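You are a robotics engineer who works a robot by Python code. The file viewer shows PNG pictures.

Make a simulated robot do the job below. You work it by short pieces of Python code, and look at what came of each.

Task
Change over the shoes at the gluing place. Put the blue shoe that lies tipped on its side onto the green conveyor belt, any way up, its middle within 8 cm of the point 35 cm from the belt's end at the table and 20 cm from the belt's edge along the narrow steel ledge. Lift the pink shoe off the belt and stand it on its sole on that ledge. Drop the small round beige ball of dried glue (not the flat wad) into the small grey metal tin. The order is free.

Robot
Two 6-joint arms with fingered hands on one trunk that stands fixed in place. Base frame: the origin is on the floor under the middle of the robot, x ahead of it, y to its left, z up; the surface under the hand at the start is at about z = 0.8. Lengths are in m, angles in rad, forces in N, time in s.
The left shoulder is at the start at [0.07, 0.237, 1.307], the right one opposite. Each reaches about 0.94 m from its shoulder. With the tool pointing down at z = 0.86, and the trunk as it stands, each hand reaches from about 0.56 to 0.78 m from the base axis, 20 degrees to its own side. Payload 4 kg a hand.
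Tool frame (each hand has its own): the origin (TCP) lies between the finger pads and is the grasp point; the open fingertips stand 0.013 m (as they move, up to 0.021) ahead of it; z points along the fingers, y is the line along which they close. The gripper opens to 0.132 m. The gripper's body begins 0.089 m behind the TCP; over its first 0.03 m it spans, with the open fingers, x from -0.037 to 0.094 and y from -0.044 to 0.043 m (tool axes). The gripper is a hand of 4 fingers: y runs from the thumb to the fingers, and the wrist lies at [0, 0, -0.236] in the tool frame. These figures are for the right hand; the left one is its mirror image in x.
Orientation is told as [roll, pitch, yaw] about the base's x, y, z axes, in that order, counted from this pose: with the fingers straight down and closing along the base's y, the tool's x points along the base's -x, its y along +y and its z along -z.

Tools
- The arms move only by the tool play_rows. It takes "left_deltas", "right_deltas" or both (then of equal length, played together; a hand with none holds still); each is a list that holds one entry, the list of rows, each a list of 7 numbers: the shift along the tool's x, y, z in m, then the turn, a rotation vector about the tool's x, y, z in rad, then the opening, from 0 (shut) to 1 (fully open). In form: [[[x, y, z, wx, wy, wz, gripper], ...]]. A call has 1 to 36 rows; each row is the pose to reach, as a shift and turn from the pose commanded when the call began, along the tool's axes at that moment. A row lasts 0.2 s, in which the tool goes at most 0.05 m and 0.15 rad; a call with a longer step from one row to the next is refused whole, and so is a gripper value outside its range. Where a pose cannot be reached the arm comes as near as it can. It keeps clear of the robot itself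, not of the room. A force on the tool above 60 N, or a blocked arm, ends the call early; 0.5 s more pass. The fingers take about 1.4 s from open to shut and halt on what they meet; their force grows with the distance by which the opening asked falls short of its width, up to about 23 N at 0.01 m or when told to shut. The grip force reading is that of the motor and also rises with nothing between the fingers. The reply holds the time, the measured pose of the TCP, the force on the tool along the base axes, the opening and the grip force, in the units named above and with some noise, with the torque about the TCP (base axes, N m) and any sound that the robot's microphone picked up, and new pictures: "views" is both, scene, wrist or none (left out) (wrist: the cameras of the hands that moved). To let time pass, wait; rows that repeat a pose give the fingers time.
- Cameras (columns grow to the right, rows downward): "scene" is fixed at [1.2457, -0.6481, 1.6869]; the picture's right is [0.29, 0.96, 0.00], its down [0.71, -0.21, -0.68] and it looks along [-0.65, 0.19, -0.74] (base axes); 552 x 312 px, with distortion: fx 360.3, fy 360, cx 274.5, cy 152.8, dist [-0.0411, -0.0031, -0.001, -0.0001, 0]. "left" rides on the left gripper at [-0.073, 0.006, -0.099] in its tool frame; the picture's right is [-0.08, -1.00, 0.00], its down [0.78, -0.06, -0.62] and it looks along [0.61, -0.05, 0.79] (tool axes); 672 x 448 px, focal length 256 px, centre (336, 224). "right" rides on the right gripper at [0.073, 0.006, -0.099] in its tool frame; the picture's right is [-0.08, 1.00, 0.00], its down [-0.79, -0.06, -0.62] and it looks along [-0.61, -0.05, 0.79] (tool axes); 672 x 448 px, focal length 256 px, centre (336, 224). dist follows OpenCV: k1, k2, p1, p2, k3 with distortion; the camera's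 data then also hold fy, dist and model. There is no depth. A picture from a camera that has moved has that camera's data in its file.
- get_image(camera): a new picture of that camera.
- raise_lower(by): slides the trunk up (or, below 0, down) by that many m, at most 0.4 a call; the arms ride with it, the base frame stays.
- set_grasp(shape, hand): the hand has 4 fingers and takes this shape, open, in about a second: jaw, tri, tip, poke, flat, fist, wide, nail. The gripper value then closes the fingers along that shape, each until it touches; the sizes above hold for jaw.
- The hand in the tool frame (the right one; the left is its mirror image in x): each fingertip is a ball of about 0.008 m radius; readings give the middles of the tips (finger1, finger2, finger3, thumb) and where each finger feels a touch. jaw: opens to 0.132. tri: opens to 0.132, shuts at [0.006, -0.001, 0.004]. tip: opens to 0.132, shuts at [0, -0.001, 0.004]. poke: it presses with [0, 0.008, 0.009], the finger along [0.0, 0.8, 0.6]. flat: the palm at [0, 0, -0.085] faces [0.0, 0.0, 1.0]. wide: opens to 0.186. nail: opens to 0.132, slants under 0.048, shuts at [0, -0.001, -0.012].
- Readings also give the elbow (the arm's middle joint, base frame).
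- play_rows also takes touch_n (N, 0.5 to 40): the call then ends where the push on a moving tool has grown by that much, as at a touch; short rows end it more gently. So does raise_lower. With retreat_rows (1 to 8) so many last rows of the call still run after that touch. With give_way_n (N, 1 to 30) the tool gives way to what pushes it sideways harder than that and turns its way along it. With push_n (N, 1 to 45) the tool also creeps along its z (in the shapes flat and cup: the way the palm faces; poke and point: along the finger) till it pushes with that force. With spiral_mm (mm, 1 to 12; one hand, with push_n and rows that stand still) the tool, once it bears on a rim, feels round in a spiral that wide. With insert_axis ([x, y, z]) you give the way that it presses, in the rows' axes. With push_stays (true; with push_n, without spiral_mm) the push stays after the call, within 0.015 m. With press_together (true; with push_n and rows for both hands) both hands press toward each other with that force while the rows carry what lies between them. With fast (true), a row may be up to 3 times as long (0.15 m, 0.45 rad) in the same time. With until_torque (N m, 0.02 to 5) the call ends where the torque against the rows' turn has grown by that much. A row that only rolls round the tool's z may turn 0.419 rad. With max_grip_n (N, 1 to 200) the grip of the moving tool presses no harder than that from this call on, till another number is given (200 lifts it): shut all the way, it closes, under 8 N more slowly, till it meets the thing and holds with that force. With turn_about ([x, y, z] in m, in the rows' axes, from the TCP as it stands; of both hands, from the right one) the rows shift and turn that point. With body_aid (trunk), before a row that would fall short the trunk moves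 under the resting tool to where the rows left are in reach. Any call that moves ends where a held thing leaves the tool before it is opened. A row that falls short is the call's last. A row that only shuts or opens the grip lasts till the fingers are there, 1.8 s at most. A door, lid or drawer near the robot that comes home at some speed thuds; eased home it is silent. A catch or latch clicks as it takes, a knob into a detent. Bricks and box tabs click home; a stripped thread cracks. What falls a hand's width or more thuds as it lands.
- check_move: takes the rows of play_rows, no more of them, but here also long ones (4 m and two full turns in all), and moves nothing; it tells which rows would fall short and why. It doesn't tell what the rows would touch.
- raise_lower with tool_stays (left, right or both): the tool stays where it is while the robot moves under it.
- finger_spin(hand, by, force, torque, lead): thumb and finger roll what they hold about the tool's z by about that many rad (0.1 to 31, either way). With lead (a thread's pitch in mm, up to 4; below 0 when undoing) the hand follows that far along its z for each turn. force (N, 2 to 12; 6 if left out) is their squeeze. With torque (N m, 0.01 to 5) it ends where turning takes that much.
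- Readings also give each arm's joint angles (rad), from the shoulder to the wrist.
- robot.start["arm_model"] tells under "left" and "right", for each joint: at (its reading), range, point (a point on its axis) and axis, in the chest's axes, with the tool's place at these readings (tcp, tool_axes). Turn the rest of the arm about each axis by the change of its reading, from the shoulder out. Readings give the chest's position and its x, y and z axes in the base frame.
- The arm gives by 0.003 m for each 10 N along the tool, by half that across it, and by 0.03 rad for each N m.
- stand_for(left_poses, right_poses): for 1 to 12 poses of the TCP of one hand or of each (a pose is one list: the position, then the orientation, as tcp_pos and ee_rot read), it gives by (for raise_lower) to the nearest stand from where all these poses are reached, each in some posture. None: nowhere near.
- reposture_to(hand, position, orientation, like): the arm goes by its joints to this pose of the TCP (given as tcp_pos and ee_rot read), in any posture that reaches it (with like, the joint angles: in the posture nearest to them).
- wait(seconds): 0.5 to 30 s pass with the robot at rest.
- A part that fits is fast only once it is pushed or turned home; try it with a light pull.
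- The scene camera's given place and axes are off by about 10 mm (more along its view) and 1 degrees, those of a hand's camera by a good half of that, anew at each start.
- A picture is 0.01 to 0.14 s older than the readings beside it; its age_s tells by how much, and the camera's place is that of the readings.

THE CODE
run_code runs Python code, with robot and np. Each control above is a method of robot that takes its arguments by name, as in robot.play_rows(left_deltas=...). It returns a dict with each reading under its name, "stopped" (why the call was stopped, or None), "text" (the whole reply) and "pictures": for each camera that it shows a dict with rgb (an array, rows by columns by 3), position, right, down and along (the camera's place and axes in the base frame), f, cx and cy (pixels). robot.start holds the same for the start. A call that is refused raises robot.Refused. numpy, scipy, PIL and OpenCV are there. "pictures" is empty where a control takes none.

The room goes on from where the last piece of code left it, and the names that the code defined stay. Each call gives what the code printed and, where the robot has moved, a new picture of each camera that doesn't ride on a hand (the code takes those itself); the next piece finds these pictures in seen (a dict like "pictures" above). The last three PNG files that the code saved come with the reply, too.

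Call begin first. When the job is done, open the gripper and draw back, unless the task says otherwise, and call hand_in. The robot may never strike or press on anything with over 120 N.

Request:
begin()

```text
The code runs in /workdir/runs/start0.
clock: 0.0
left_tcp_pos: [0.6974, 0.237, 0.9086]
left_ee_rot: [0.0, 0.001, 0.0]
left_ft_force: [-0.3, -1.4, 0.4]
left_ft_torque: [0.01, -0.01, -0.02]
left_grip_width: 0.1317
left_finger_force: 0.0
left_shape: jaw
left_fingertips: [[-0.0229, 0.074, 0.0049], [0.0002, 0.074, 0.0049], [0.0233, 0.0741, 0.0054], [-0.0001, -0.0758, 0.004]]
left_joint angles: [0.848, 0.0, 0.0, 0.969, 0.0, -1.817, 1.571]
left_elbow: [0.3579, 0.2365, 1.0949]
right_tcp_pos: [0.4245, -0.4824, 1.0994]
right_ee_rot: [0.0, 0.001, 0.0]
right_ft_force: [-0.2, -1.3, 0.0]
right_ft_torque: [0.01, 0.01, -0.06]
right_grip_width: 0.132
right_finger_force: 0.2
right_shape: jaw
right_fingertips: [[0.0228, 0.0743, 0.0052], [-0.0004, 0.0733, 0.0043], [-0.0225, 0.0736, 0.0047], [0.0, -0.0749, 0.0039]]
right_joint angles: [0.065, 1.597, 0.0, 1.998, -1.522, 1.618, 1.998]
right_elbow: [0.1031, -0.5973, 1.3183]
trunk travel left (down, up): [-0.79, 0.15]
chest position: [0.0014, 0.0009, 1.3074]
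chest axes: [[1.0, 0.0003, -0.0003], [-0.0003, 1.0, 0.0001], [0.0003, -0.0001, 1.0]]
at 0 s; pictures: scene
```

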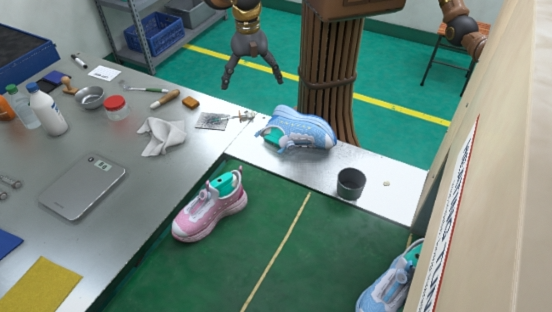

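```python
import cv2, json
from PIL import Image
print(robot.start.keys())
print(robot.start['text'])
print(robot.start['arm_model'])
def save(p,name,s=1):
    im=Image.fromarray(np.asarray(p['rgb']).astype(np.uint8))
    if s!=1: im=im.resize((int(im.width*s),int(im.height*s)),Image.LANCZOS)
    im.save(name)
P={}
for c in ['scene','left','right']:
    r=robot.get_image(camera=c)
    print(r['text'])
    p=r['pictures'][c]; P[c]=p
    print({k:v for k,v in p.items() if k!='rgb'})
    save(p,c+'.png',3 if c=='scene' else 2)
```

```text
dict_keys(['stopped', 'text', 'clock', 'left_tcp_pos', 'left_ee_rot', 'left_ft_force', 'left_ft_torque', 'left_grip_width', 'left_finger_force', 'left_shape', 'left_fingertips', 'left_joint angles', 'left_elbow', 'right_tcp_pos', 'right_ee_rot', 'right_ft_force', 'right_ft_torque', 'right_grip_width', 'right_finger_force', 'right_shape', 'right_fingertips', 'right_joint angles', 'right_elbow', 'trunk travel left (down, up)', 'chest position', 'chest axes', 'pictures', 'arm_model'])
clock: 0.0
left_tcp_pos: [0.6974, 0.237, 0.9086]
left_ee_rot: [0.0, 0.001, 0.0]
left_ft_force: [-0.3, -1.4, 0.4]
left_ft_torque: [0.01, -0.01, -0.02]
left_grip_width: 0.1317
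left_finger_force: 0.0
left_shape: jaw
left_fingertips: [[-0.0229, 0.074, 0.0049], [0.0002, 0.074, 0.0049], [0.0233, 0.0741, 0.0054], [-0.0001, -0.0758, 0.004]]
left_joint angles: [0.848, 0.0, 0.0, 0.969, 0.0, -1.817, 1.571]
left_elbow: [0.3579, 0.2365, 1.0949]
right_tcp_pos: [0.4245, -0.4824, 1.0994]
right_ee_rot: [0.0, 0.001, 0.0]
right_ft_force: [-0.2, -1.3, 0.0]
right_ft_torque: [0.01, 0.01, -0.06]
right_grip_width: 0.132
right_finger_force: 0.2
right_shape: jaw
right_fingertips: [[0.0228, 0.0743, 0.0052], [-0.0004, 0.0733, 0.0043], [-0.0225, 0.0736, 0.0047], [0.0, -0.0749, 0.0039]]
right_joint angles: [0.065, 1.597, 0.0, 1.998, -1.522, 1.618, 1.998]
right_elbow: [0.1031, -0.5973, 1.3183]
trunk travel left (down, up): [-0.79, 0.15]
chest position: [0.0014, 0.0009, 1.3074]
chest axes: [[1.0, 0.0003, -0.0003], [-0.0003, 1.0, 0.0001], [0.0003, -0.0001, 1.0]]
{'left': {'at': [0.84893, 0.0, 0.0, 0.96796, -0.00017, -1.81689, 1.57062], 'range': [[-1.15192, 2.96706], [-0.40143, 2.56563], [0.0, 0.0], [0.03491, 2.51327], [-2.86234, 2.86234], [-2.00713, 2.00713], [-3.00197, 3.00197]], 'point': [[0.0696, 0.1639, 0.0003], [0.0696, 0.2368, 0.0003], [0.1503, 0.2368, -0.0708], [0.3593, 0.2368, -0.213], [0.4729, 0.2368, -0.2167], [0.6982, 0.2368, -0.16], [0.6982, 0.2368, -0.215]], 'axis': [[0.0, -1.0, 0.0001], [0.6606, 0.0001, 0.7508], [0.0, 0.0, 0.0], [0.0, -1.0, 0.0001], [-0.9698, 0.0, -0.2439], [0.0, -1.0, -0.0001], [-0.0004, -0.0001, 1.0]], 'slides': [False, False, False, False, False, False, False], 'tcp': [0.6983, 0.2368, -0.3964], 'tool_axes': [[-1.0, 0.0001, -0.0004], [0.0001, 1.0, 0.0001], [0.0004, 0.0001, -1.0]]}, 'right': {'at': [0.0637, 1.59645, 0.0, 1.99823, -1.52105, 1.61862, 1.99858], 'range': [[-1.15192, 2.96706], [-0.40143, 2.56563], [0.0, 0.0], [0.03491, 2.51327], [-2.86234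, 2.86234], [-2.00713, 2.00713], [-3.00197, 3.00197]], 'point': [[0.0696, -0.1637, 0.0003], [0.0696, -0.2366, 0.0003], [0.0694, -0.3441, 0.0031], [0.1002, -0.5949, 0.0115], [0.2124, -0.5781, 0.0182], [0.4235, -0.4818, 0.0293], [0.4235, -0.4818, -0.0257]], 'axis': [[0.0, -1.0, 0.0001], [-0.998, 0.0, -0.064], [0.0, 0.0, 0.0], [-0.064, 0.0257, 0.9976], [0.9089, 0.4144, 0.0476], [-0.4149, 0.9099, -0.0002], [-0.0001, -0.0002, -1.0]], 'slides': [False, False, False, False, False, False, False], 'tcp': [0.4235, -0.4818, -0.207], 'tool_axes': [[-1.0, 0.0, 0.0001], [0.0, 1.0, -0.0002], [-0.0001, -0.0002, -1.0]]}}
taken
{'position': array([ 1.2457, -0.6481,  1.6869]), 'right': array([0.2862, 0.9582, 0.    ]), 'down': array([ 0.7059, -0.2109, -0.6762]), 'along': array([-0.6479,  0.1936, -0.7367]), 'f': 360.3, 'cx': 274.5, 'cy': 152.8, 'fy': 360.0, 'dist': array([-0.0411, -0.0031, -0.001 , -0.0001,  0.    ]), 'model': 'radial', 'age_s': 0.095}
taken
{'position': array([0.7714, 0.2424, 1.0097]), 'right': array([ 7.870e-02, -9.969e-01, -4.000e-04]), 'down': array([-0.7845, -0.0622,  0.6171]), 'along': array([-0.6151, -0.0483, -0.787 ]), 'f': 256.1, 'cx': 336.0, 'cy': 224.0, 'age_s': 0.098}
taken
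{'position': array([ 0.3499, -0.4766,  1.1979]), 'right': array([ 0.0759,  0.9971, -0.    ]), 'down': array([ 0.7846, -0.0597,  0.6171]), 'along': array([ 0.6152, -0.0469, -0.7869]), 'f': 256.1, 'cx': 336.0, 'cy': 224.0, 'age_s': 0.079}
at 0 s; pictures: scene.png, left.png, right.png
```

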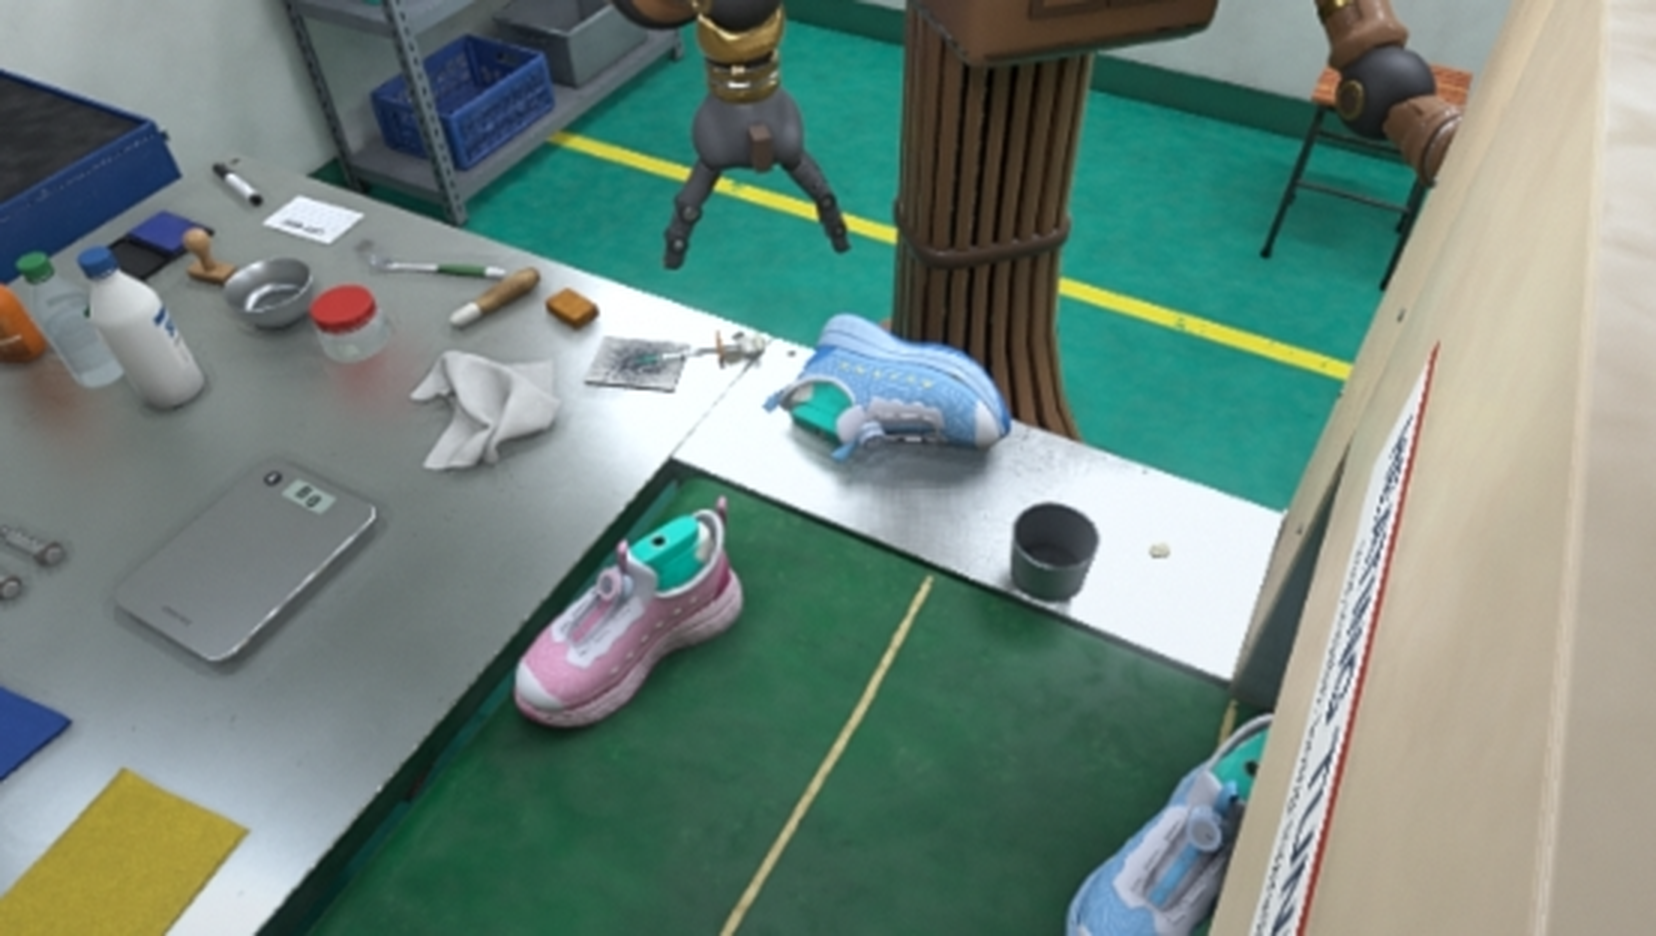

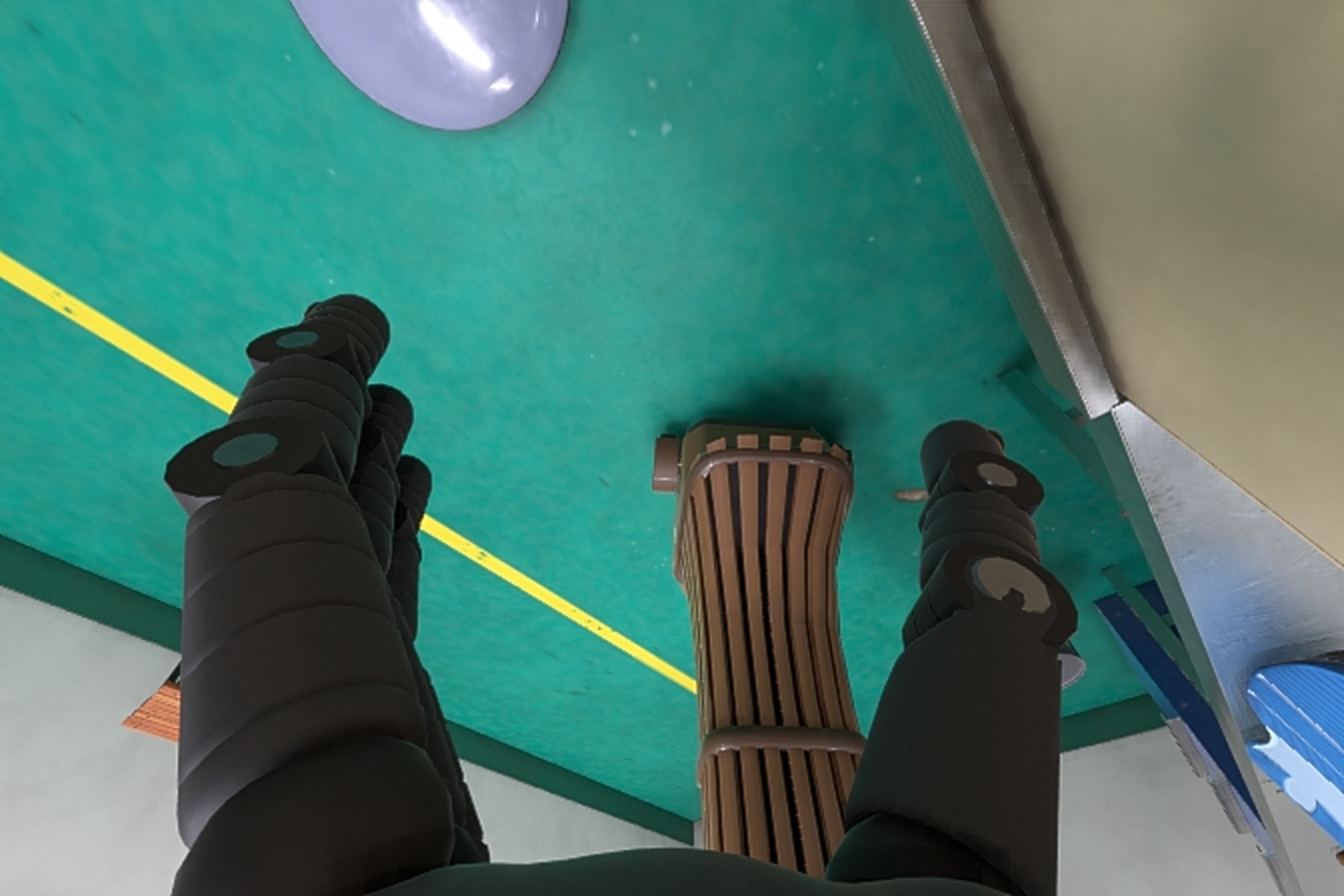

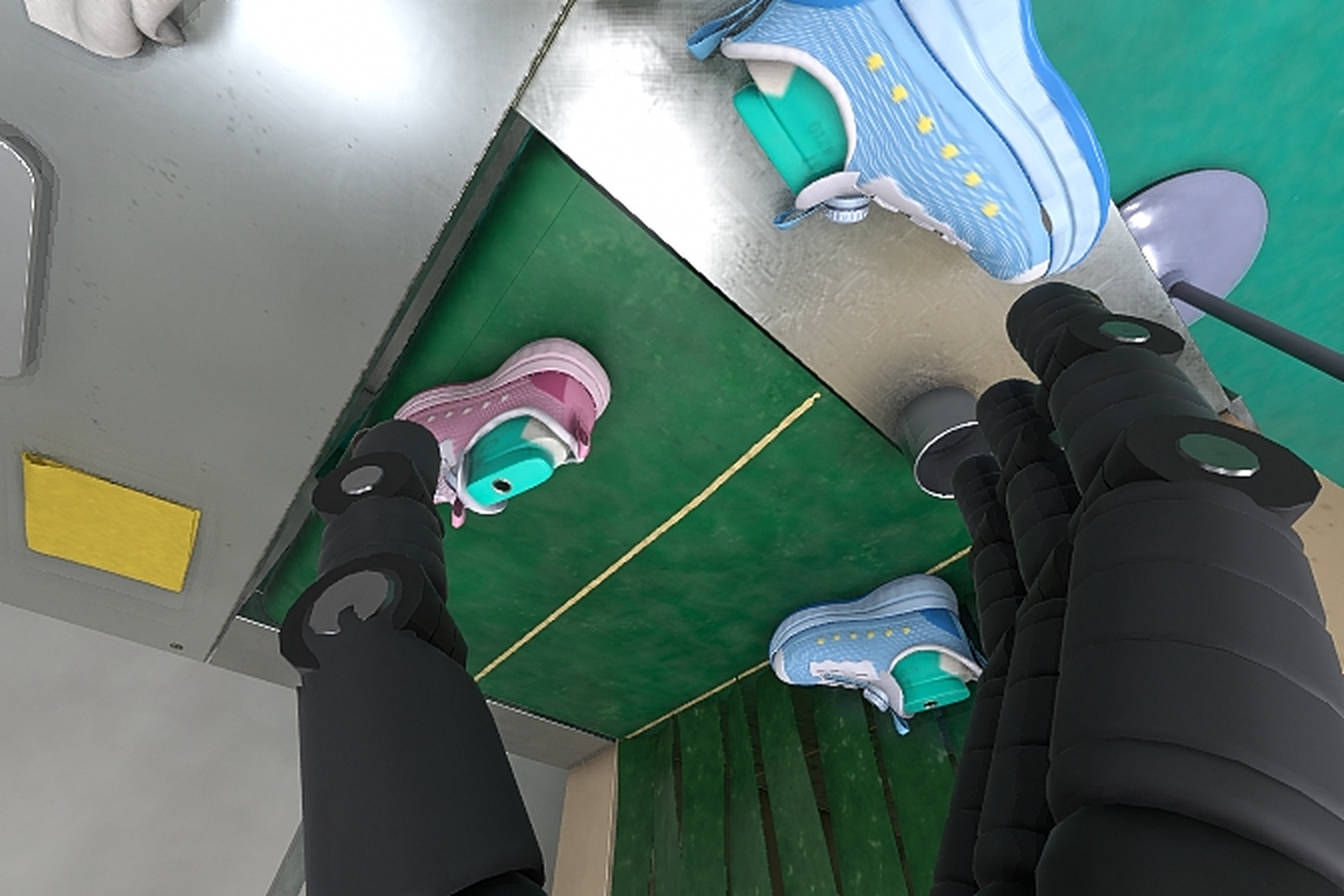

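```python
from scipy.spatial.transform import Rotation as Rot
np.set_printoptions(precision=4,suppress=True,linewidth=150)
def ray(p,u,v):
    x=(u-p['cx'])/p['f']; y=(v-p['cy'])/p.get('fy',p['f'])
    if 'dist' in p:
        K=np.array([[p['f'],0,p['cx']],[0,p['fy'],p['cy']],[0,0,1]])
        x,y=cv2.undistortPoints(np.array([[[u,v]]],float),K,np.array(p['dist']))[0,0]
    d=x*np.array(p['right'])+y*np.array(p['down'])+np.array(p['along'])
    return np.array(p['position'],float),d/np.linalg.norm(d)
def onz(p,u,v,z):
    o,d=ray(p,u,v); return o+d*(z-o[2])/d[2]
def tri(*obs):
    A=np.zeros((3,3));b=np.zeros(3);rs=[]
    for p,u,v in obs:
        o,d=ray(p,u,v);M=np.eye(3)-np.outer(d,d);A+=M;b+=M@o;rs.append((o,M))
    X=np.linalg.solve(A,b)
    return X,[round(float(np.linalg.norm(M@(X-o))),4) for o,M in rs]
def proj(p,X):
    X=np.atleast_2d(X)-np.array(p['position'])
    c=np.stack([X@p['right'],X@p['down'],X@p['along']],1)
    x=c[:,0]/c[:,2];y=c[:,1]/c[:,2]
    if 'dist' in p:
        k1,k2,p1,p2,k3=p['dist'];r2=x*x+y*y;s=1+k1*r2+k2*r2*r2+k3*r2**3
        x,y=x*s+2*p1*x*y+p2*(r2+2*x*x),y*s+p1*(r2+2*y*y)+2*p2*x*y
    return np.stack([p['cx']+p['f']*x,p['cy']+p.get('fy',p['f'])*y],1)
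S=P['scene'];R0=P['right'];L0=P['left']
def s3(u,v): return (S,(u+.5)/3-.5,(v+.5)/3-.5)
def r2(u,v,p=None): return (p or R0,(u+.5)/2-.5,(v+.5)/2-.5)
for n,a,b in [('corner',(670,458),(515,108)),('yellow end',(930,578),(817,396)),('pink hole',(658,541),(501,486)),('blue heel tab',(768,406),(692,48)),('blue tongue tab',(838,457),(780,223)),('pink tongue tab',(622,545),(458,525)),('yellow cloth c1',(124,769),(25,453)),('yellow cloth c2',(248,831),(200,510)),('blue2 hole',(1251,768),(930,705))]:
    print(n,*tri(s3(*a),r2(*b)))
for n,a in [('corner',(670,458)),('ledge near end',(1230,682)),('ledge far end',(1283,512)),('ledge far start',(770,340)),('ball',(1159,550)),('tin base',(1048,580)),('small',(791,353)),('table edge',(255,935))]:
    print(n,onz(*s3(*a),0.8))
```

```text
corner [ 0.3775 -0.5833  0.7646] [0.007, 0.007]
yellow end [ 0.6318 -0.352   0.768 ] [0.0029, 0.0029]
pink hole [ 0.6077 -0.6237  0.9032] [0.0057, 0.0057]
blue heel tab [ 0.3526 -0.4579  0.7878] [0.0066, 0.0066]
blue tongue tab [ 0.4599 -0.4008  0.7921] [0.0034, 0.0034]
pink tongue tab [ 0.6228 -0.6554  0.9276] [0.0049, 0.0049]
yellow cloth c1 [ 0.6276 -1.1446  0.7865] [0.0123, 0.0123]
yellow cloth c2 [ 0.7221 -1.0296  0.7826] [0.01, 0.01]
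blue2 hole [ 0.9728 -0.2227  0.914 ] [0.0013, 0.0013]
corner [ 0.4144 -0.5796  0.8   ]
ledge near end [ 0.8486 -0.1303  0.8   ]
ledge far end [0.6805 0.0348 0.8   ]
ledge far start [ 0.2537 -0.4222  0.8   ]
ball [ 0.6877 -0.1188  0.8   ]
tin base [ 0.6895 -0.2457  0.8   ]
small [ 0.2843 -0.4037  0.8   ]
table edge [ 0.8336 -1.0037  0.8   ]
at 0 s; pictures: none, as the robot has not moved
```

```python
from scipy.spatial.transform import Slerp
D0=np.diag([-1.,1.,-1.])
def Rrpy(rpy): return Rot.from_euler('xyz',rpy).as_matrix()@D0
def rpyR(R): return Rot.from_matrix(R@D0).as_euler('xyz')
last=dict(robot.start)
grip={'left':1.0,'right':1.0}
def pose(h): return np.array(last[h+'_tcp_pos']),Rrpy(last[h+'_ee_rot'])
def upd(r):
    for k,v in r.items():
        if k not in('pictures',): last[k]=v
    return r
def brief(r,h='right'):
    print('t',r.get('clock'),'stop',r['stopped'],'| pos',r[h+'_tcp_pos'],'rot',r[h+'_ee_rot'],'F',r[h+'_ft_force'],'T',r[h+'_ft_torque'],'w',r[h+'_grip_width'],'gf',r[h+'_finger_force'],'elbow',r[h+'_elbow'],'chest',r.get('chest position'))
    known=('clock','left_','right_','trunk travel','chest')
    for l in r['text'].split('\n'):
        if not l.startswith(known) or 'touch' in l: print('   >',l)
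def mkrows(h,way,step=0.03,astep=0.1,g=None,hold=0):
    p0,Rs=pose(h); g=grip[h] if g is None else g
    rows=[];pa,Ra=p0,Rs
    for pb,Rb in way:
        pb=pa if pb is None else np.array(pb,float); Rb=Ra if Rb is None else Rb
        rv=Rot.from_matrix(Ra.T@Rb).as_rotvec()
        n=max(1,int(np.ceil(max(np.linalg.norm(pb-pa)/step,np.linalg.norm(rv)/astep))))
        for i in range(1,n+1):
            t=i/n;p=pa+(pb-pa)*t;R=Ra@Rot.from_rotvec(rv*t).as_matrix()
            rows.append([*map(float,Rs.T@(p-p0)),*map(float,Rot.from_matrix(Rs.T@R).as_rotvec()),float(g)])
        pa,Ra=pb,Rb
    rows+= [rows[-1]]*hold
    return rows
def check(h,way,**k):
    k.setdefault('step',0.05);k.setdefault('astep',0.15)
    r=robot.check_move(**{h+'_deltas':[mkrows(h,way,**k)]}); print(r['text']); return r
def go(h,way,step=0.03,astep=0.1,g=None,hold=0,**k):
    rows=mkrows(h,way,step,astep,g,hold)
    assert len(rows)<=36,len(rows)
    if g is not None: grip[h]=g
    r=upd(robot.play_rows(**{h+'_deltas':[rows]},**k)); brief(r,h); return r
def snap(c,name=None,s=2):
    p=robot.get_image(camera=c)['pictures'][c]
    if name: save(p,name,s)
    return p
def Ryt(yaw,pitch=0,roll=0): return Rrpy([np.radians(roll),np.radians(pitch),np.radians(yaw)])
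check('right',[([0.42,-0.33,1.12],Ryt(0))])
check('right',[([0.42,-0.33,1.12],Ryt(0,25))])
check('right',[([0.5,-0.3,1.10],Ryt(45))])
check('right',[([0.5,-0.3,1.10],Ryt(-45))])
```

```text
every row is in reach
right fingertips at the last pose, as now bent (base frame): [[0.396, -0.256, 1.116], [0.419, -0.256, 1.116], [0.442, -0.256, 1.116], [0.419, -0.405, 1.117]]
right hand would fall short: row 3, 4 (row 3: joint 2 at its end (1 is at the shoulder); short by 0.01 m and 0.035 rad; no clear posture reaches the last pose from here; it does with the tool turned by [0.175, -0.192, -0.07] rad about the base axes; with body_aid the robot looks for a place from which the rows are in reach)
right fingertips at the last pose, as now bent (base frame): [[0.396, -0.256, 1.126], [0.417, -0.256, 1.116], [0.438, -0.256, 1.106], [0.418, -0.405, 1.117]]
right hand would fall short: row 4, 5, 6 (row 4: joint 2 at its end (1 is at the shoulder); short by 0.006 m and 0.017 rad; no clear posture reaches the last pose from here; it does with the tool turned by [0.524, 0.0, 0.0] rad about the base axes; with body_aid the robot looks for a place from which the rows are in reach)
right fingertips at the last pose, as now bent (base frame): [[0.431, -0.263, 1.096], [0.447, -0.247, 1.096], [0.463, -0.231, 1.096], [0.552, -0.353, 1.097]]
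right hand would fall short: row 4, 5, 6 (row 4: joint 2 at its end (1 is at the shoulder); short by 0.006 m and 0.017 rad; no clear posture reaches the last pose from here; it does with the tool turned by [0.524, 0.0, 0.0] rad about the base axes; with body_aid the robot looks for a place from which the rows are in reach)
right fingertips at the last pose, as now bent (base frame): [[0.535, -0.231, 1.096], [0.552, -0.247, 1.096], [0.568, -0.263, 1.096], [0.446, -0.353, 1.097]]
at 0 s; pictures: scene
```

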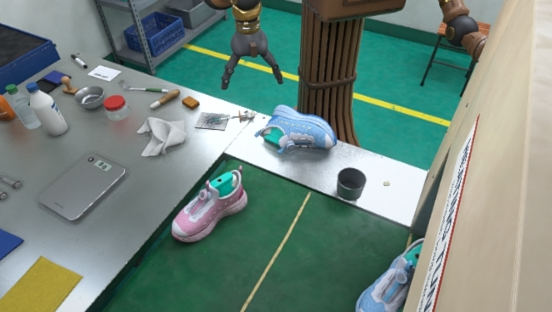

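```python
from scipy.optimize import least_squares
AM=robot.start['arm_model']
def fk(h,q,cz=None,pts=False):
    m=AM[h];R=np.eye(3);t=np.zeros(3);PP=[]
    for i in range(7):
        ax=np.array(m['axis'][i]);pt=np.array(m['point'][i]);PP.append(R@pt+t)
        if np.linalg.norm(ax)<.5: continue
        Ri=Rot.from_rotvec(ax/np.linalg.norm(ax)*(q[i]-m['at'][i])).as_matrix()
        t=t+R@(pt-Ri@pt);R=R@Ri
    c=np.array([0.001,0.0,last['chest position'][2] if cz is None else cz])
    p=R@np.array(m['tcp'])+t+c;Rt=R@np.array(m['tool_axes']).T
    return (p,Rt,np.array(PP)+c) if pts else (p,Rt)
idx=[0,1,3,4,5,6]
def ik(h,p,R,q0=None,cz=None):
    rg=np.array(AM[h]['range'])[idx]
    q0=np.array(last[h+'_joint angles'] if q0 is None else q0,float)
    def f(x):
        q=np.zeros(7);q[idx]=x;pp,RR=fk(h,q,cz)
        return np.r_[pp-p,0.3*Rot.from_matrix(RR.T@R).as_rotvec()]
    s=least_squares(f,np.clip(q0[idx],rg[:,0]+1e-3,rg[:,1]-1e-3),bounds=(rg[:,0],rg[:,1]),max_nfev=60)
    q=np.zeros(7);q[idx]=s.x
    return q,np.linalg.norm(s.fun)
def ikall(h,p,R,cz=None,n=10):
    rg=np.array(AM[h]['range']);out=[];rs=np.random.RandomState(0)
    for i in range(n):
        q,e=ik(h,np.array(p),R,rs.uniform(rg[:,0],rg[:,1]),cz)
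        if e<2e-3 and not any(np.abs(q-o).max()<.1 for o in out): out.append(q)
    return out
import time
t=time.time()
print(fk('right',last['right_joint angles']))
for p,R in [([0.42,-0.33,1.1],Ryt(0)),([0.55,-0.3,1.05],Ryt(0)),([0.41,-0.33,0.85],Ryt(-45)),([0.41,-0.33,0.85],Ryt(135)),([0.688,-0.12,0.81],Ryt(0)),([0.6,-0.63,0.85],Ryt(-45)),([0.6,-0.63,0.85],Ryt(-45,-20))]:
    for cz in (1.307,1.15):
        print(p,rpyR(R).round(2),cz,[q.round(2).tolist() for q in ikall('right',p,R,cz,6)])
print(time.time()-t)
```

```text
(array([ 0.425 , -0.4821,  1.101 ]), array([[-1.    , -0.0003,  0.0022],
       [-0.0003,  1.    , -0.0013],
       [-0.0022, -0.0013, -1.    ]]))
[0.42, -0.33, 1.1] [0. 0. 0.] 1.307 [[-0.34, 2.57, 0.0, 2.24, -0.89, 0.72, 2.11], [-0.34, 2.57, 0.0, 2.24, 2.25, -0.72, -1.04]]
[0.42, -0.33, 1.1] [0. 0. 0.] 1.15 []
[0.55, -0.3, 1.05] [0. 0. 0.] 1.307 []
[0.55, -0.3, 1.05] [0. 0. 0.] 1.15 []
[0.41, -0.33, 0.85] [ 0.    0.   -0.79] 1.307 [[-0.04, 0.42, 0.0, 2.05, -2.68, 1.97, 2.57], [-0.04, 0.42, 0.0, 2.06, 0.46, -1.97, -0.58]]
[0.41, -0.33, 0.85] [ 0.    0.   -0.79] 1.15 []
[0.41, -0.33, 0.85] [0.   0.   2.36] 1.307 [[-0.04, 0.42, 0.0, 2.05, -2.68, 1.97, -0.58], [-0.04, 0.42, 0.0, 2.06, 0.46, -1.97, 2.57]]
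[0.41, -0.33, 0.85] [0.   0.   2.36] 1.15 [[-0.6, 2.55, 0.0, 2.25, -1.21, 0.51, 0.01]]
[0.688, -0.12, 0.81] [0. 0. 0.] 1.307 []
[0.688, -0.12, 0.81] [0. 0. 0.] 1.15 []
[0.6, -0.63, 0.85] [ 0.    0.   -0.79] 1.307 [[0.9, 0.62, 0.0, 0.46, -2.77, 1.47, 1.81], [0.9, 0.62, 0.0, 0.46, 0.37, -1.47, -1.33]]
[0.6, -0.63, 0.85] [ 0.    0.   -0.79] 1.15 [[0.92, 0.71, 0.0, 0.86, -2.72, 1.88, 1.89], [-1.15, 2.43, 0.0, 0.87, 2.83, -1.04, -1.29]]
[0.6, -0.63, 0.85] [ 0.   -0.35 -0.79] 1.307 [[0.44, 0.68, 0.0, 1.12, -2.71, 1.35, 2.09], [0.44, 0.68, 0.0, 1.12, 0.44, -1.35, -1.05]]
[0.6, -0.63, 0.85] [ 0.   -0.35 -0.79] 1.15 [[0.56, 0.81, 0.0, 1.35, -2.61, 1.68, 2.13], [0.56, 0.81, 0.0, 1.35, 0.53, -1.69, -1.01]]
9.648421287536621
at 0 s; pictures: none, as the robot has not moved
```

```python
def rotax(a,t):
    a=np.array(a,float);K=np.array([[0,-a[2],a[1]],[a[2],0,-a[0]],[-a[1],a[0],0]]);return np.eye(3)+np.sin(t)*K+(1-np.cos(t))*K@K
Z={}
for h in('left','right'):
    m=AM[h];R=np.eye(3);t=np.zeros(3);pts=[];axs=[]
    for i in range(7):
        ax=np.array(m['axis'][i]);pt=np.array(m['point'][i]);pts.append(R@pt+t);axs.append(R@ax)
        if np.linalg.norm(ax)<.5: continue
        Ri=rotax(ax/np.linalg.norm(ax),-m['at'][i]);t=t+R@(pt-Ri@pt);R=R@Ri
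    Z[h]=dict(p=np.array(pts),a=np.array(axs),tcp=R@np.array(m['tcp'])+t,R=R@np.array(m['tool_axes']).T)
    print(h,Z[h])
```

```text
left {'p': array([[ 0.0696,  0.1639,  0.0003],
       [ 0.0696,  0.2368,  0.0003],
       [ 0.0696,  0.2368, -0.1073],
       [ 0.1009,  0.2368, -0.3581],
       [ 0.0697,  0.2368, -0.4674],
       [ 0.0698,  0.2367, -0.6997],
       [ 0.0698,  0.2367, -0.7547]]), 'a': array([[ 0.    , -1.    ,  0.0001],
       [ 1.    ,  0.    ,  0.0003],
       [ 0.    ,  0.    ,  0.    ],
       [ 0.    , -1.    ,  0.0001],
       [-0.0003,  0.0001,  1.    ],
       [-0.    , -1.    ,  0.0001],
       [-0.0004,  0.0001,  1.    ]]), 'tcp': array([ 0.0698,  0.2367, -0.9361]), 'R': array([[-0.0001,  1.    ,  0.0004],
       [ 1.    ,  0.0001, -0.0001],
       [-0.0001,  0.0004, -1.    ]])}
right {'p': array([[ 0.0696, -0.1637,  0.0003],
       [ 0.0696, -0.2366,  0.0003],
       [ 0.0696, -0.2366, -0.1072],
       [ 0.101 , -0.2366, -0.3581],
       [ 0.0697, -0.2366, -0.4674],
       [ 0.0697, -0.2366, -0.6997],
       [ 0.0698, -0.2366, -0.7547]]), 'a': array([[ 0.    , -1.    ,  0.0001],
       [-1.    ,  0.    , -0.0003],
       [ 0.    ,  0.    ,  0.    ],
       [-0.    , -1.    ,  0.    ],
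       [ 0.0003, -0.    , -1.    ],
       [-0.    , -1.    ,  0.0001],
       [ 0.0003, -0.0001, -1.    ]]), 'tcp': array([ 0.0698, -0.2367, -0.936 ]), 'R': array([[ 0.0001,  1.    ,  0.0003],
       [ 1.    , -0.0001, -0.0001],
       [-0.0001,  0.0003, -1.    ]])}
at 0 s; pictures: none, as the robot has not moved
```

```python
def wrap(a): return (a+np.pi)%(2*np.pi)-np.pi
Ay=[0,-1,0]
def aik(h,p,R,cz=None,allsol=False):
    cz=last['chest position'][2] if cz is None else cz
    sg=1 if h=='left' else -1
    W=np.array(p)-0.2364*R[:,2]-np.array([0.0706,sg*0.2367,cz])
    e=np.array([0.0313,0,-0.3584]);f=np.array([-0.0312,0,-0.3416]);L1=np.linalg.norm(e);L2=np.linalg.norm(f)
    c=(W@W-L1*L1-L2*L2)/(2*L1*L2)
    if abs(c)>1: return []
    q4=np.arccos(c)+np.arctan2(e[0],-e[2])-np.arctan2(f[0],-f[2])
    v=e+rotax(Ay,q4)@f;w=-v[2]
    s=sg*W[1]/w
    if abs(s)>1: return []
    rg=np.array(AM[h]['range']);out=[]
    for q2 in (np.arcsin(s),wrap(np.pi-np.arcsin(s))):
        R2=rotax([sg,0,0],q2);v2=R2@v
        q1=wrap(np.arctan2(W[0],-W[2])-np.arctan2(v2[0],-v2[2]))
        Ra=rotax(Ay,q1)@R2@rotax(Ay,q4)
        M=Ra.T@R@np.array([[0,1,0],[1,0,0],[0,0,-1.]]).T
        a,b,c_=Rot.from_matrix(M).as_euler('ZYZ')
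        for aa,bb,cc in((a,b,c_),(wrap(a+np.pi),-b,wrap(c_+np.pi))):
            q=np.array([q1,q2,0,q4,sg*aa,-bb,sg*cc])
            mg=np.minimum(q-rg[:,0],rg[:,1]-q)[idx].min()
            if mg>=0 or allsol: out.append((q,mg))
    return out
def show(h,p,R,cz=None,allsol=False):
    print(np.round(p,3),np.degrees(rpyR(R)).round(0),cz,[(q.round(2).tolist(),round(float(m),2)) for q,m in aik(h,p,R,cz,allsol)])
show('right',*pose('right'));show('left',*pose('left'))
for p,R in [([0.688,-0.12,0.81],Ryt(0)),([0.688,-0.12,0.81],Ryt(0,-15)),([0.688,-0.245,0.9],Ryt(0)),([0.41,-0.33,0.85],Ryt(-45)),([0.41,-0.33,0.95],Ryt(-45)),([0.41,-0.33,0.95],Ryt(-45,-15))]:
    for cz in (1.45,1.307,1.2): show('right',p,R,cz)
```

```text
[ 0.424 -0.482  1.099] [0. 0. 0.] None []
[0.697 0.237 0.909] [0. 0. 0.] None [([0.84, 0.0, 0.0, 0.98, 0.0, -1.82, 1.57], 0.19)]
[ 0.688 -0.12   0.81 ] [0. 0. 0.] 1.45 []
[ 0.688 -0.12   0.81 ] [0. 0. 0.] 1.307 [([0.83, -0.18, 0.0, 0.69, -0.12, -1.53, -1.43], 0.22)]
[ 0.688 -0.12   0.81 ] [0. 0. 0.] 1.2 [([0.84, -0.2, 0.0, 0.98, -0.14, -1.83, -1.45], 0.18)]
[ 0.688 -0.12   0.81 ] [  0. -15.   0.] 1.45 [([0.79, -0.17, 0.0, 0.29, -0.2, -0.83, -1.35], 0.23)]
[ 0.688 -0.12   0.81 ] [  0. -15.   0.] 1.307 [([0.57, -0.22, 0.0, 1.11, -0.21, -1.43, -1.47], 0.18)]
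[ 0.688 -0.12   0.81 ] [  0. -15.   0.] 1.2 [([0.63, -0.25, 0.0, 1.32, -0.23, -1.7, -1.51], 0.15)]
[ 0.688 -0.245  0.9  ] [0. 0. 0.] 1.45 [([0.85, 0.01, 0.0, 0.52, 0.01, -1.37, -1.58], 0.41)]
[ 0.688 -0.245  0.9  ] [0. 0. 0.] 1.307 [([0.8, 0.01, 0.0, 1.03, 0.01, -1.83, -1.58], 0.18)]
[ 0.688 -0.245  0.9  ] [0. 0. 0.] 1.2 []
[ 0.41 -0.33  0.85] [  0.   0. -45.] 1.45 [([-0.1, 0.28, 0.0, 1.71, 0.28, -1.61, -0.75], 0.4)]
[ 0.41 -0.33  0.85] [  0.   0. -45.] 1.307 [([-0.04, 0.42, 0.0, 2.06, 0.46, -1.97, -0.58], 0.04), ([-0.04, 0.42, 0.0, 2.06, -2.68, 1.97, 2.57], 0.04)]
[ 0.41 -0.33  0.85] [  0.   0. -45.] 1.2 []
[ 0.41 -0.33  0.95] [  0.   0. -45.] 1.45 [([-0.08, 0.37, 0.0, 1.97, 0.39, -1.86, -0.64], 0.14), ([-0.08, 0.37, 0.0, 1.97, -2.75, 1.86, 2.5], 0.11)]
[ 0.41 -0.33  0.95] [  0.   0. -45.] 1.307 []
[ 0.41 -0.33  0.95] [  0.   0. -45.] 1.2 [([-0.44, 2.53, 0.0, 2.27, 2.08, -0.64, -0.11], 0.04)]
[ 0.41 -0.33  0.95] [  0. -15. -45.] 1.45 [([-0.19, 0.23, 0.0, 2.09, 0.03, -1.72, -0.71], 0.29)]
[ 0.41 -0.33  0.95] [  0. -15. -45.] 1.307 []
[ 0.41 -0.33  0.95] [  0. -15. -45.] 1.2 []
at 0 s; pictures: none, as the robot has not moved
```

```python
print('disc base R',onz(*r2(1178,288),0.03))
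print('disc edge L',onz(*r2(460,130,L0),0.0),onz(*r2(568,10,L0),0.0),onz(*r2(292,0,L0),0.0))
b=onz(*r2(1178,288),0.03)
for z in (0.2,0.4,0.6,0.8,1.0): print(z,proj(R0,[b[0],b[1],z])*2,proj(L0,[b[0],b[1],z])*2,proj(S,[b[0],b[1],z])*3)
print('ledge far end L',onz(*r2(1115,403,L0),0.8), tri(r2(1115,403,L0),s3(1283,512)))
print('oven L',onz(*r2(1344,565,L0),0.8),onz(*r2(965,0,L0),0.8),onz(*r2(910,0,L0),0.8), onz(*r2(1245,740,L0),0.8))
```

```text
disc base R [0.8792 0.6622 0.03  ]
disc edge L [0.6335 0.5909 0.    ] [0.8025 0.4023 0.    ] [0.7816 0.8106 0.    ]
0.2 [[1241.4728  317.9374]] [[ 290.9018 -119.7051]] [[1586.0901  769.2397]]
0.4 [[1341.0468  365.4298]] [[ 138.2654 -186.1778]] [[1661.1527  701.4373]]
0.6 [[1482.8213  433.0499]] [[-218.0931 -341.3709]] [[1751.3583  618.5843]]
0.8 [[1700.8373  537.0338]] [[-2004.2413 -1119.2329]] [[1860.9882  515.5537]]
1.0 [[2079.2127  717.502 ]] [[3332.5043 1204.9034]] [[1995.0778  385.1332]]
ledge far end L [0.6525 0.0173 0.8   ] (array([0.6711, 0.0331, 0.808 ]), [0.0122, 0.0122])
oven L [ 0.5477 -0.2013  0.8   ] [0.7898 0.1534 0.8   ] [0.7885 0.1704 0.8   ] [ 0.3034 -0.3334  0.8   ]
at 0 s; pictures: none, as the robot has not moved
```

```python
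show('left',[0.60,0.27,0.87],Ryt(0))
r=go('left',[([0.60,0.27,0.87],Ryt(0))])
r=upd(robot.raise_lower(by=0.14));brief(r)
R1=snap('right','right.png');L1=snap('left','left.png')
```

```text
[0.6  0.27 0.87] [0. 0. 0.] None [([0.51, 0.08, 0.0, 1.44, 0.07, -1.95, 1.56], 0.06)]
t 1.3 stop None | pos [0.6002, 0.2702, 0.8698] rot [0.0, -0.001, 0.0] F [-0.3, 0.1, -0.4] T [-0.01, 0.02, 0.01] w 0.1317 gf 0.1 elbow [0.2671, 0.2645, 1.01] chest [0.0009, 0.0012, 1.3074]
   > left joints allow a turn about the tool's z of: [4.538, -1.396]
t 3.6 stop None | pos [0.4251, -0.4822, 1.239] rot [0.0, 0.002, 0.0] F [0.0, 1.2, -0.6] T [0.0, -0.02, 0.02] w 0.132 gf 0.1 elbow [0.1011, -0.5936, 1.4577] chest [0.001, -0.001, 1.4453]
at 4 s; pictures: scene, right.png, left.png
```

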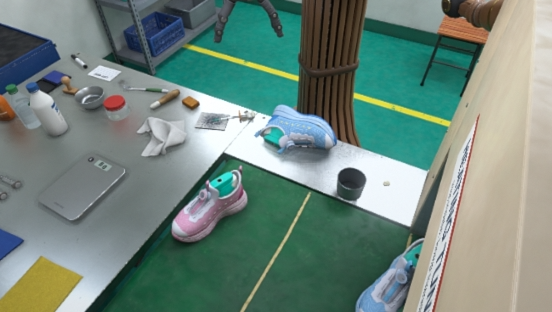

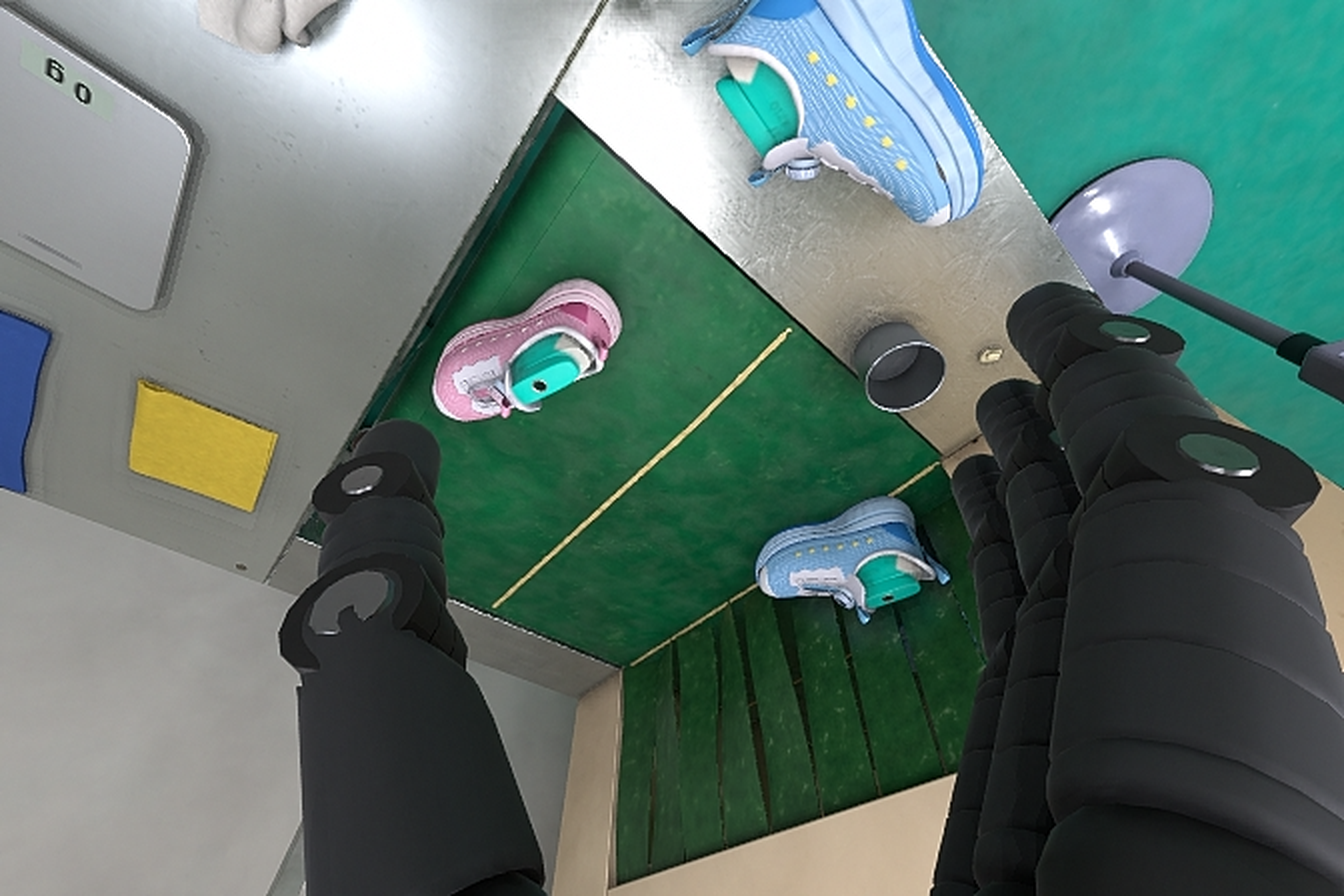

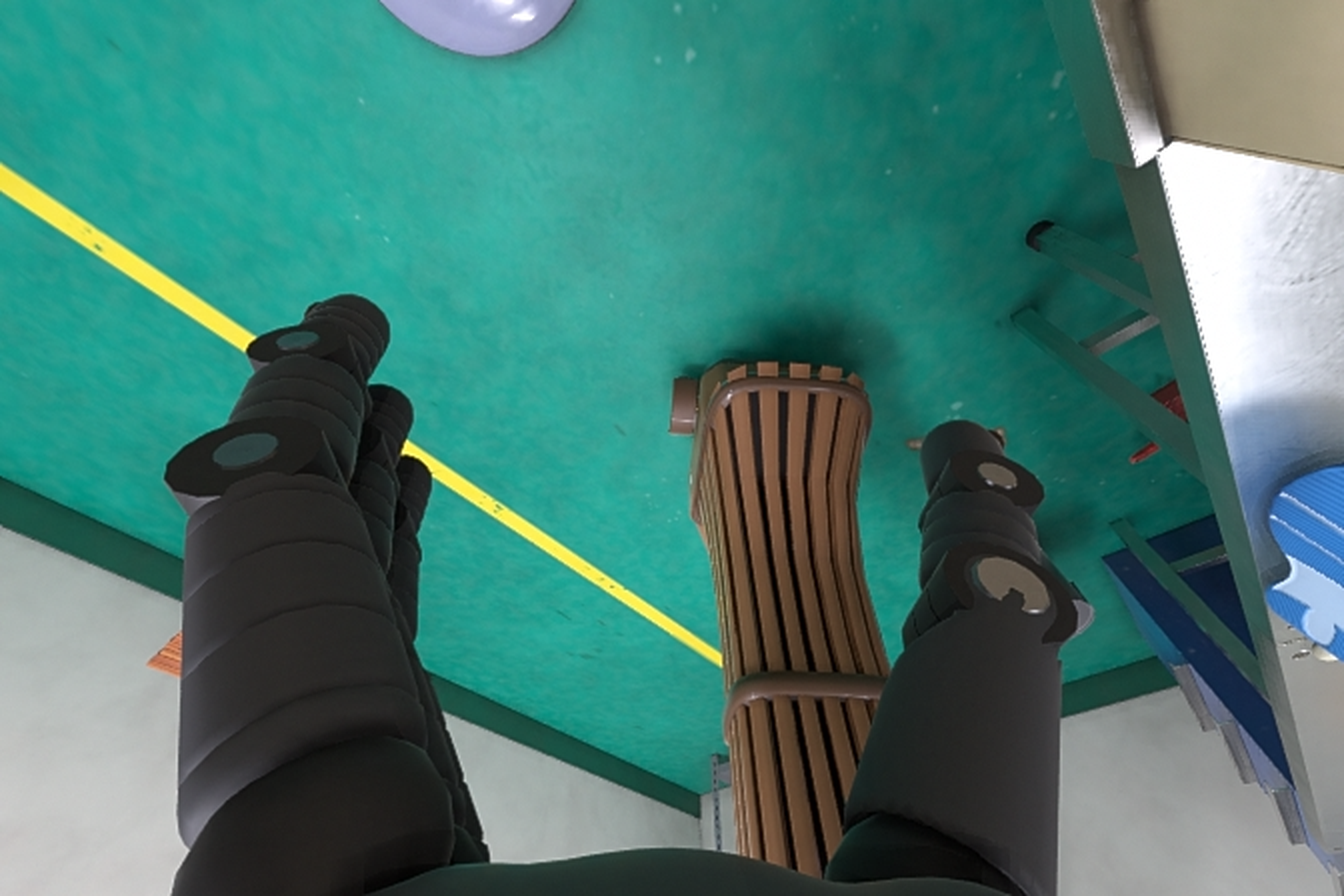

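```python
p=[0.52,-0.45,1.10];R=Ryt(0,-10)
show('right',p,R)
sol=[q for q,m in aik('right',p,R) if q[5]<0 and q[1]<1.5][0]
try:
    r=upd(robot.reposture_to(hand='right',position=p,orientation=[float(x) for x in rpyR(R)],like=[float(x) for x in sol]));brief(r);print(r['right_joint angles'])
except robot.Refused as e: print(e)
R2=snap('right','right.png')
```

```text
[ 0.52 -0.45  1.1 ] [  0. -10.   0.] None [([0.24, 0.8, 0.0, 1.84, 0.83, -1.83, -1.37], 0.18), ([0.24, 0.8, 0.0, 1.84, -2.31, 1.83, 1.77], 0.18), ([-0.78, 2.34, 0.0, 1.84, 1.96, -0.46, -1.13], 0.22), ([-0.78, 2.34, 0.0, 1.84, -1.18, 0.46, 2.01], 0.22)]
t 14.1 stop None | pos [0.5214, -0.4506, 1.0995] rot [-0.001, -0.176, -0.001] F [-0.3, -0.2, -0.3] T [0.01, -0.01, -0.03] w 0.132 gf 0.1 elbow [0.1616, -0.4905, 1.2114] chest [0.0017, 0.0006, 1.447]
[0.244, 0.794, 0.0, 1.834, 0.826, -1.824, -1.379]
at 14 s; pictures: scene, right.png
```

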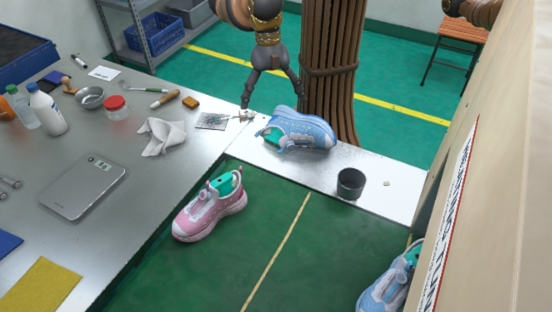

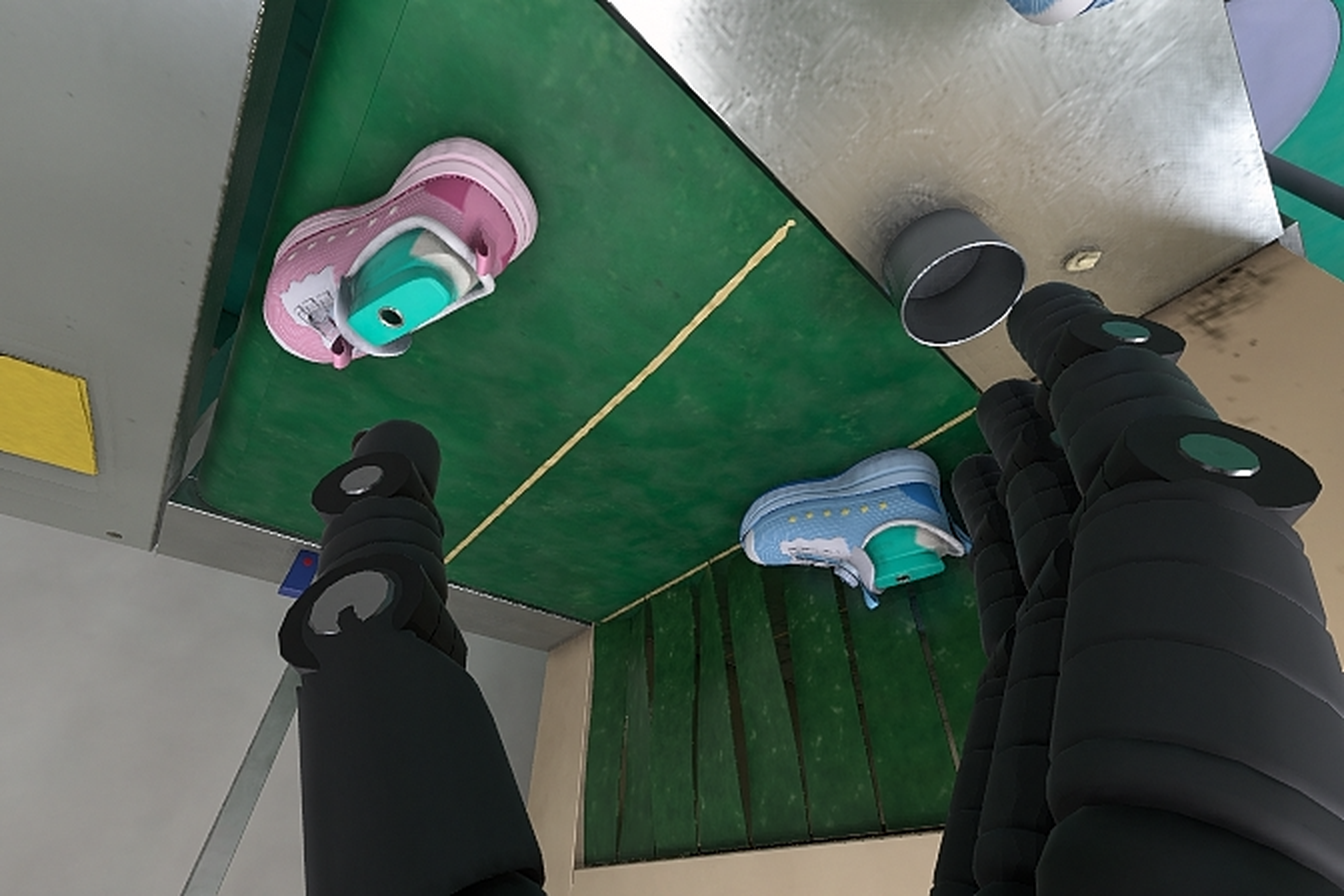

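```python
def pathok(h,way,cz=None,n=8):
    pa,Ra=pose(h);q=np.array(last[h+'_joint angles']);worst=9
    for pb,Rb in way:
        pb=pa if pb is None else np.array(pb,float); Rb=Ra if Rb is None else Rb
        rv=Rot.from_matrix(Ra.T@Rb).as_rotvec()
        for t in np.linspace(0,1,n+1)[1:]:
            s=aik(h,pa+(pb-pa)*t,Ra@Rot.from_rotvec(rv*t).as_matrix(),cz,True)
            if not s: print('unreachable',pa+(pb-pa)*t);return False
            q,m=min(s,key=lambda z:np.abs(z[0]-q).sum());worst=min(worst,m)
        print('  q',q.round(2),'margin',round(worst,2))
        pa,Ra=pb,Rb
    return worst>0
def Rt(yaw,tilt=0,az=0):
    # yaw about vertical, then fingers lean by tilt toward azimuth az
    a=np.radians(az)
    return rotax([np.sin(a),-np.cos(a),0],np.radians(tilt))@Ryt(yaw)
way=[([0.50,-0.47,1.06],Rt(-90,5,-30))]
if pathok('right',way): go('right',way)
R3=snap('right','right1.png')
way=[([0.40,-0.47,1.02],Rt(-180,0))]
if pathok('right',way): go('right',way)
R4=snap('right','right2.png')
```

```text
q [ 0.2   0.77  0.    1.77  0.75 -1.85  0.13] margin 0.16
t 17.7 stop None | pos [0.499, -0.4683, 1.0595] rot [0.077, -0.043, -1.576] F [0.3, 0.9, -0.3] T [0.01, -0.01, 0.04] w 0.132 gf 0.0 elbow [0.1498, -0.4855, 1.1994] chest [0.0015, 0.0006, 1.447]
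   > right joints allow a turn about the tool's z of: [2.793, -3.142]
  q [-0.2   1.09  0.    1.94  1.05 -1.55  1.9 ] margin 0.18
t 21.4 stop None | pos [0.4017, -0.4718, 1.022] rot [0.004, 0.0, -3.138] F [0.2, 0.4, 0.3] T [0.01, 0.02, 0.02] w 0.132 gf 0.1 elbow [0.0693, -0.5554, 1.28] chest [0.0014, 0.0006, 1.447]
   > right joints allow a turn about the tool's z of: [1.047, -4.887]
at 21 s; pictures: scene, right1.png, right2.png
```

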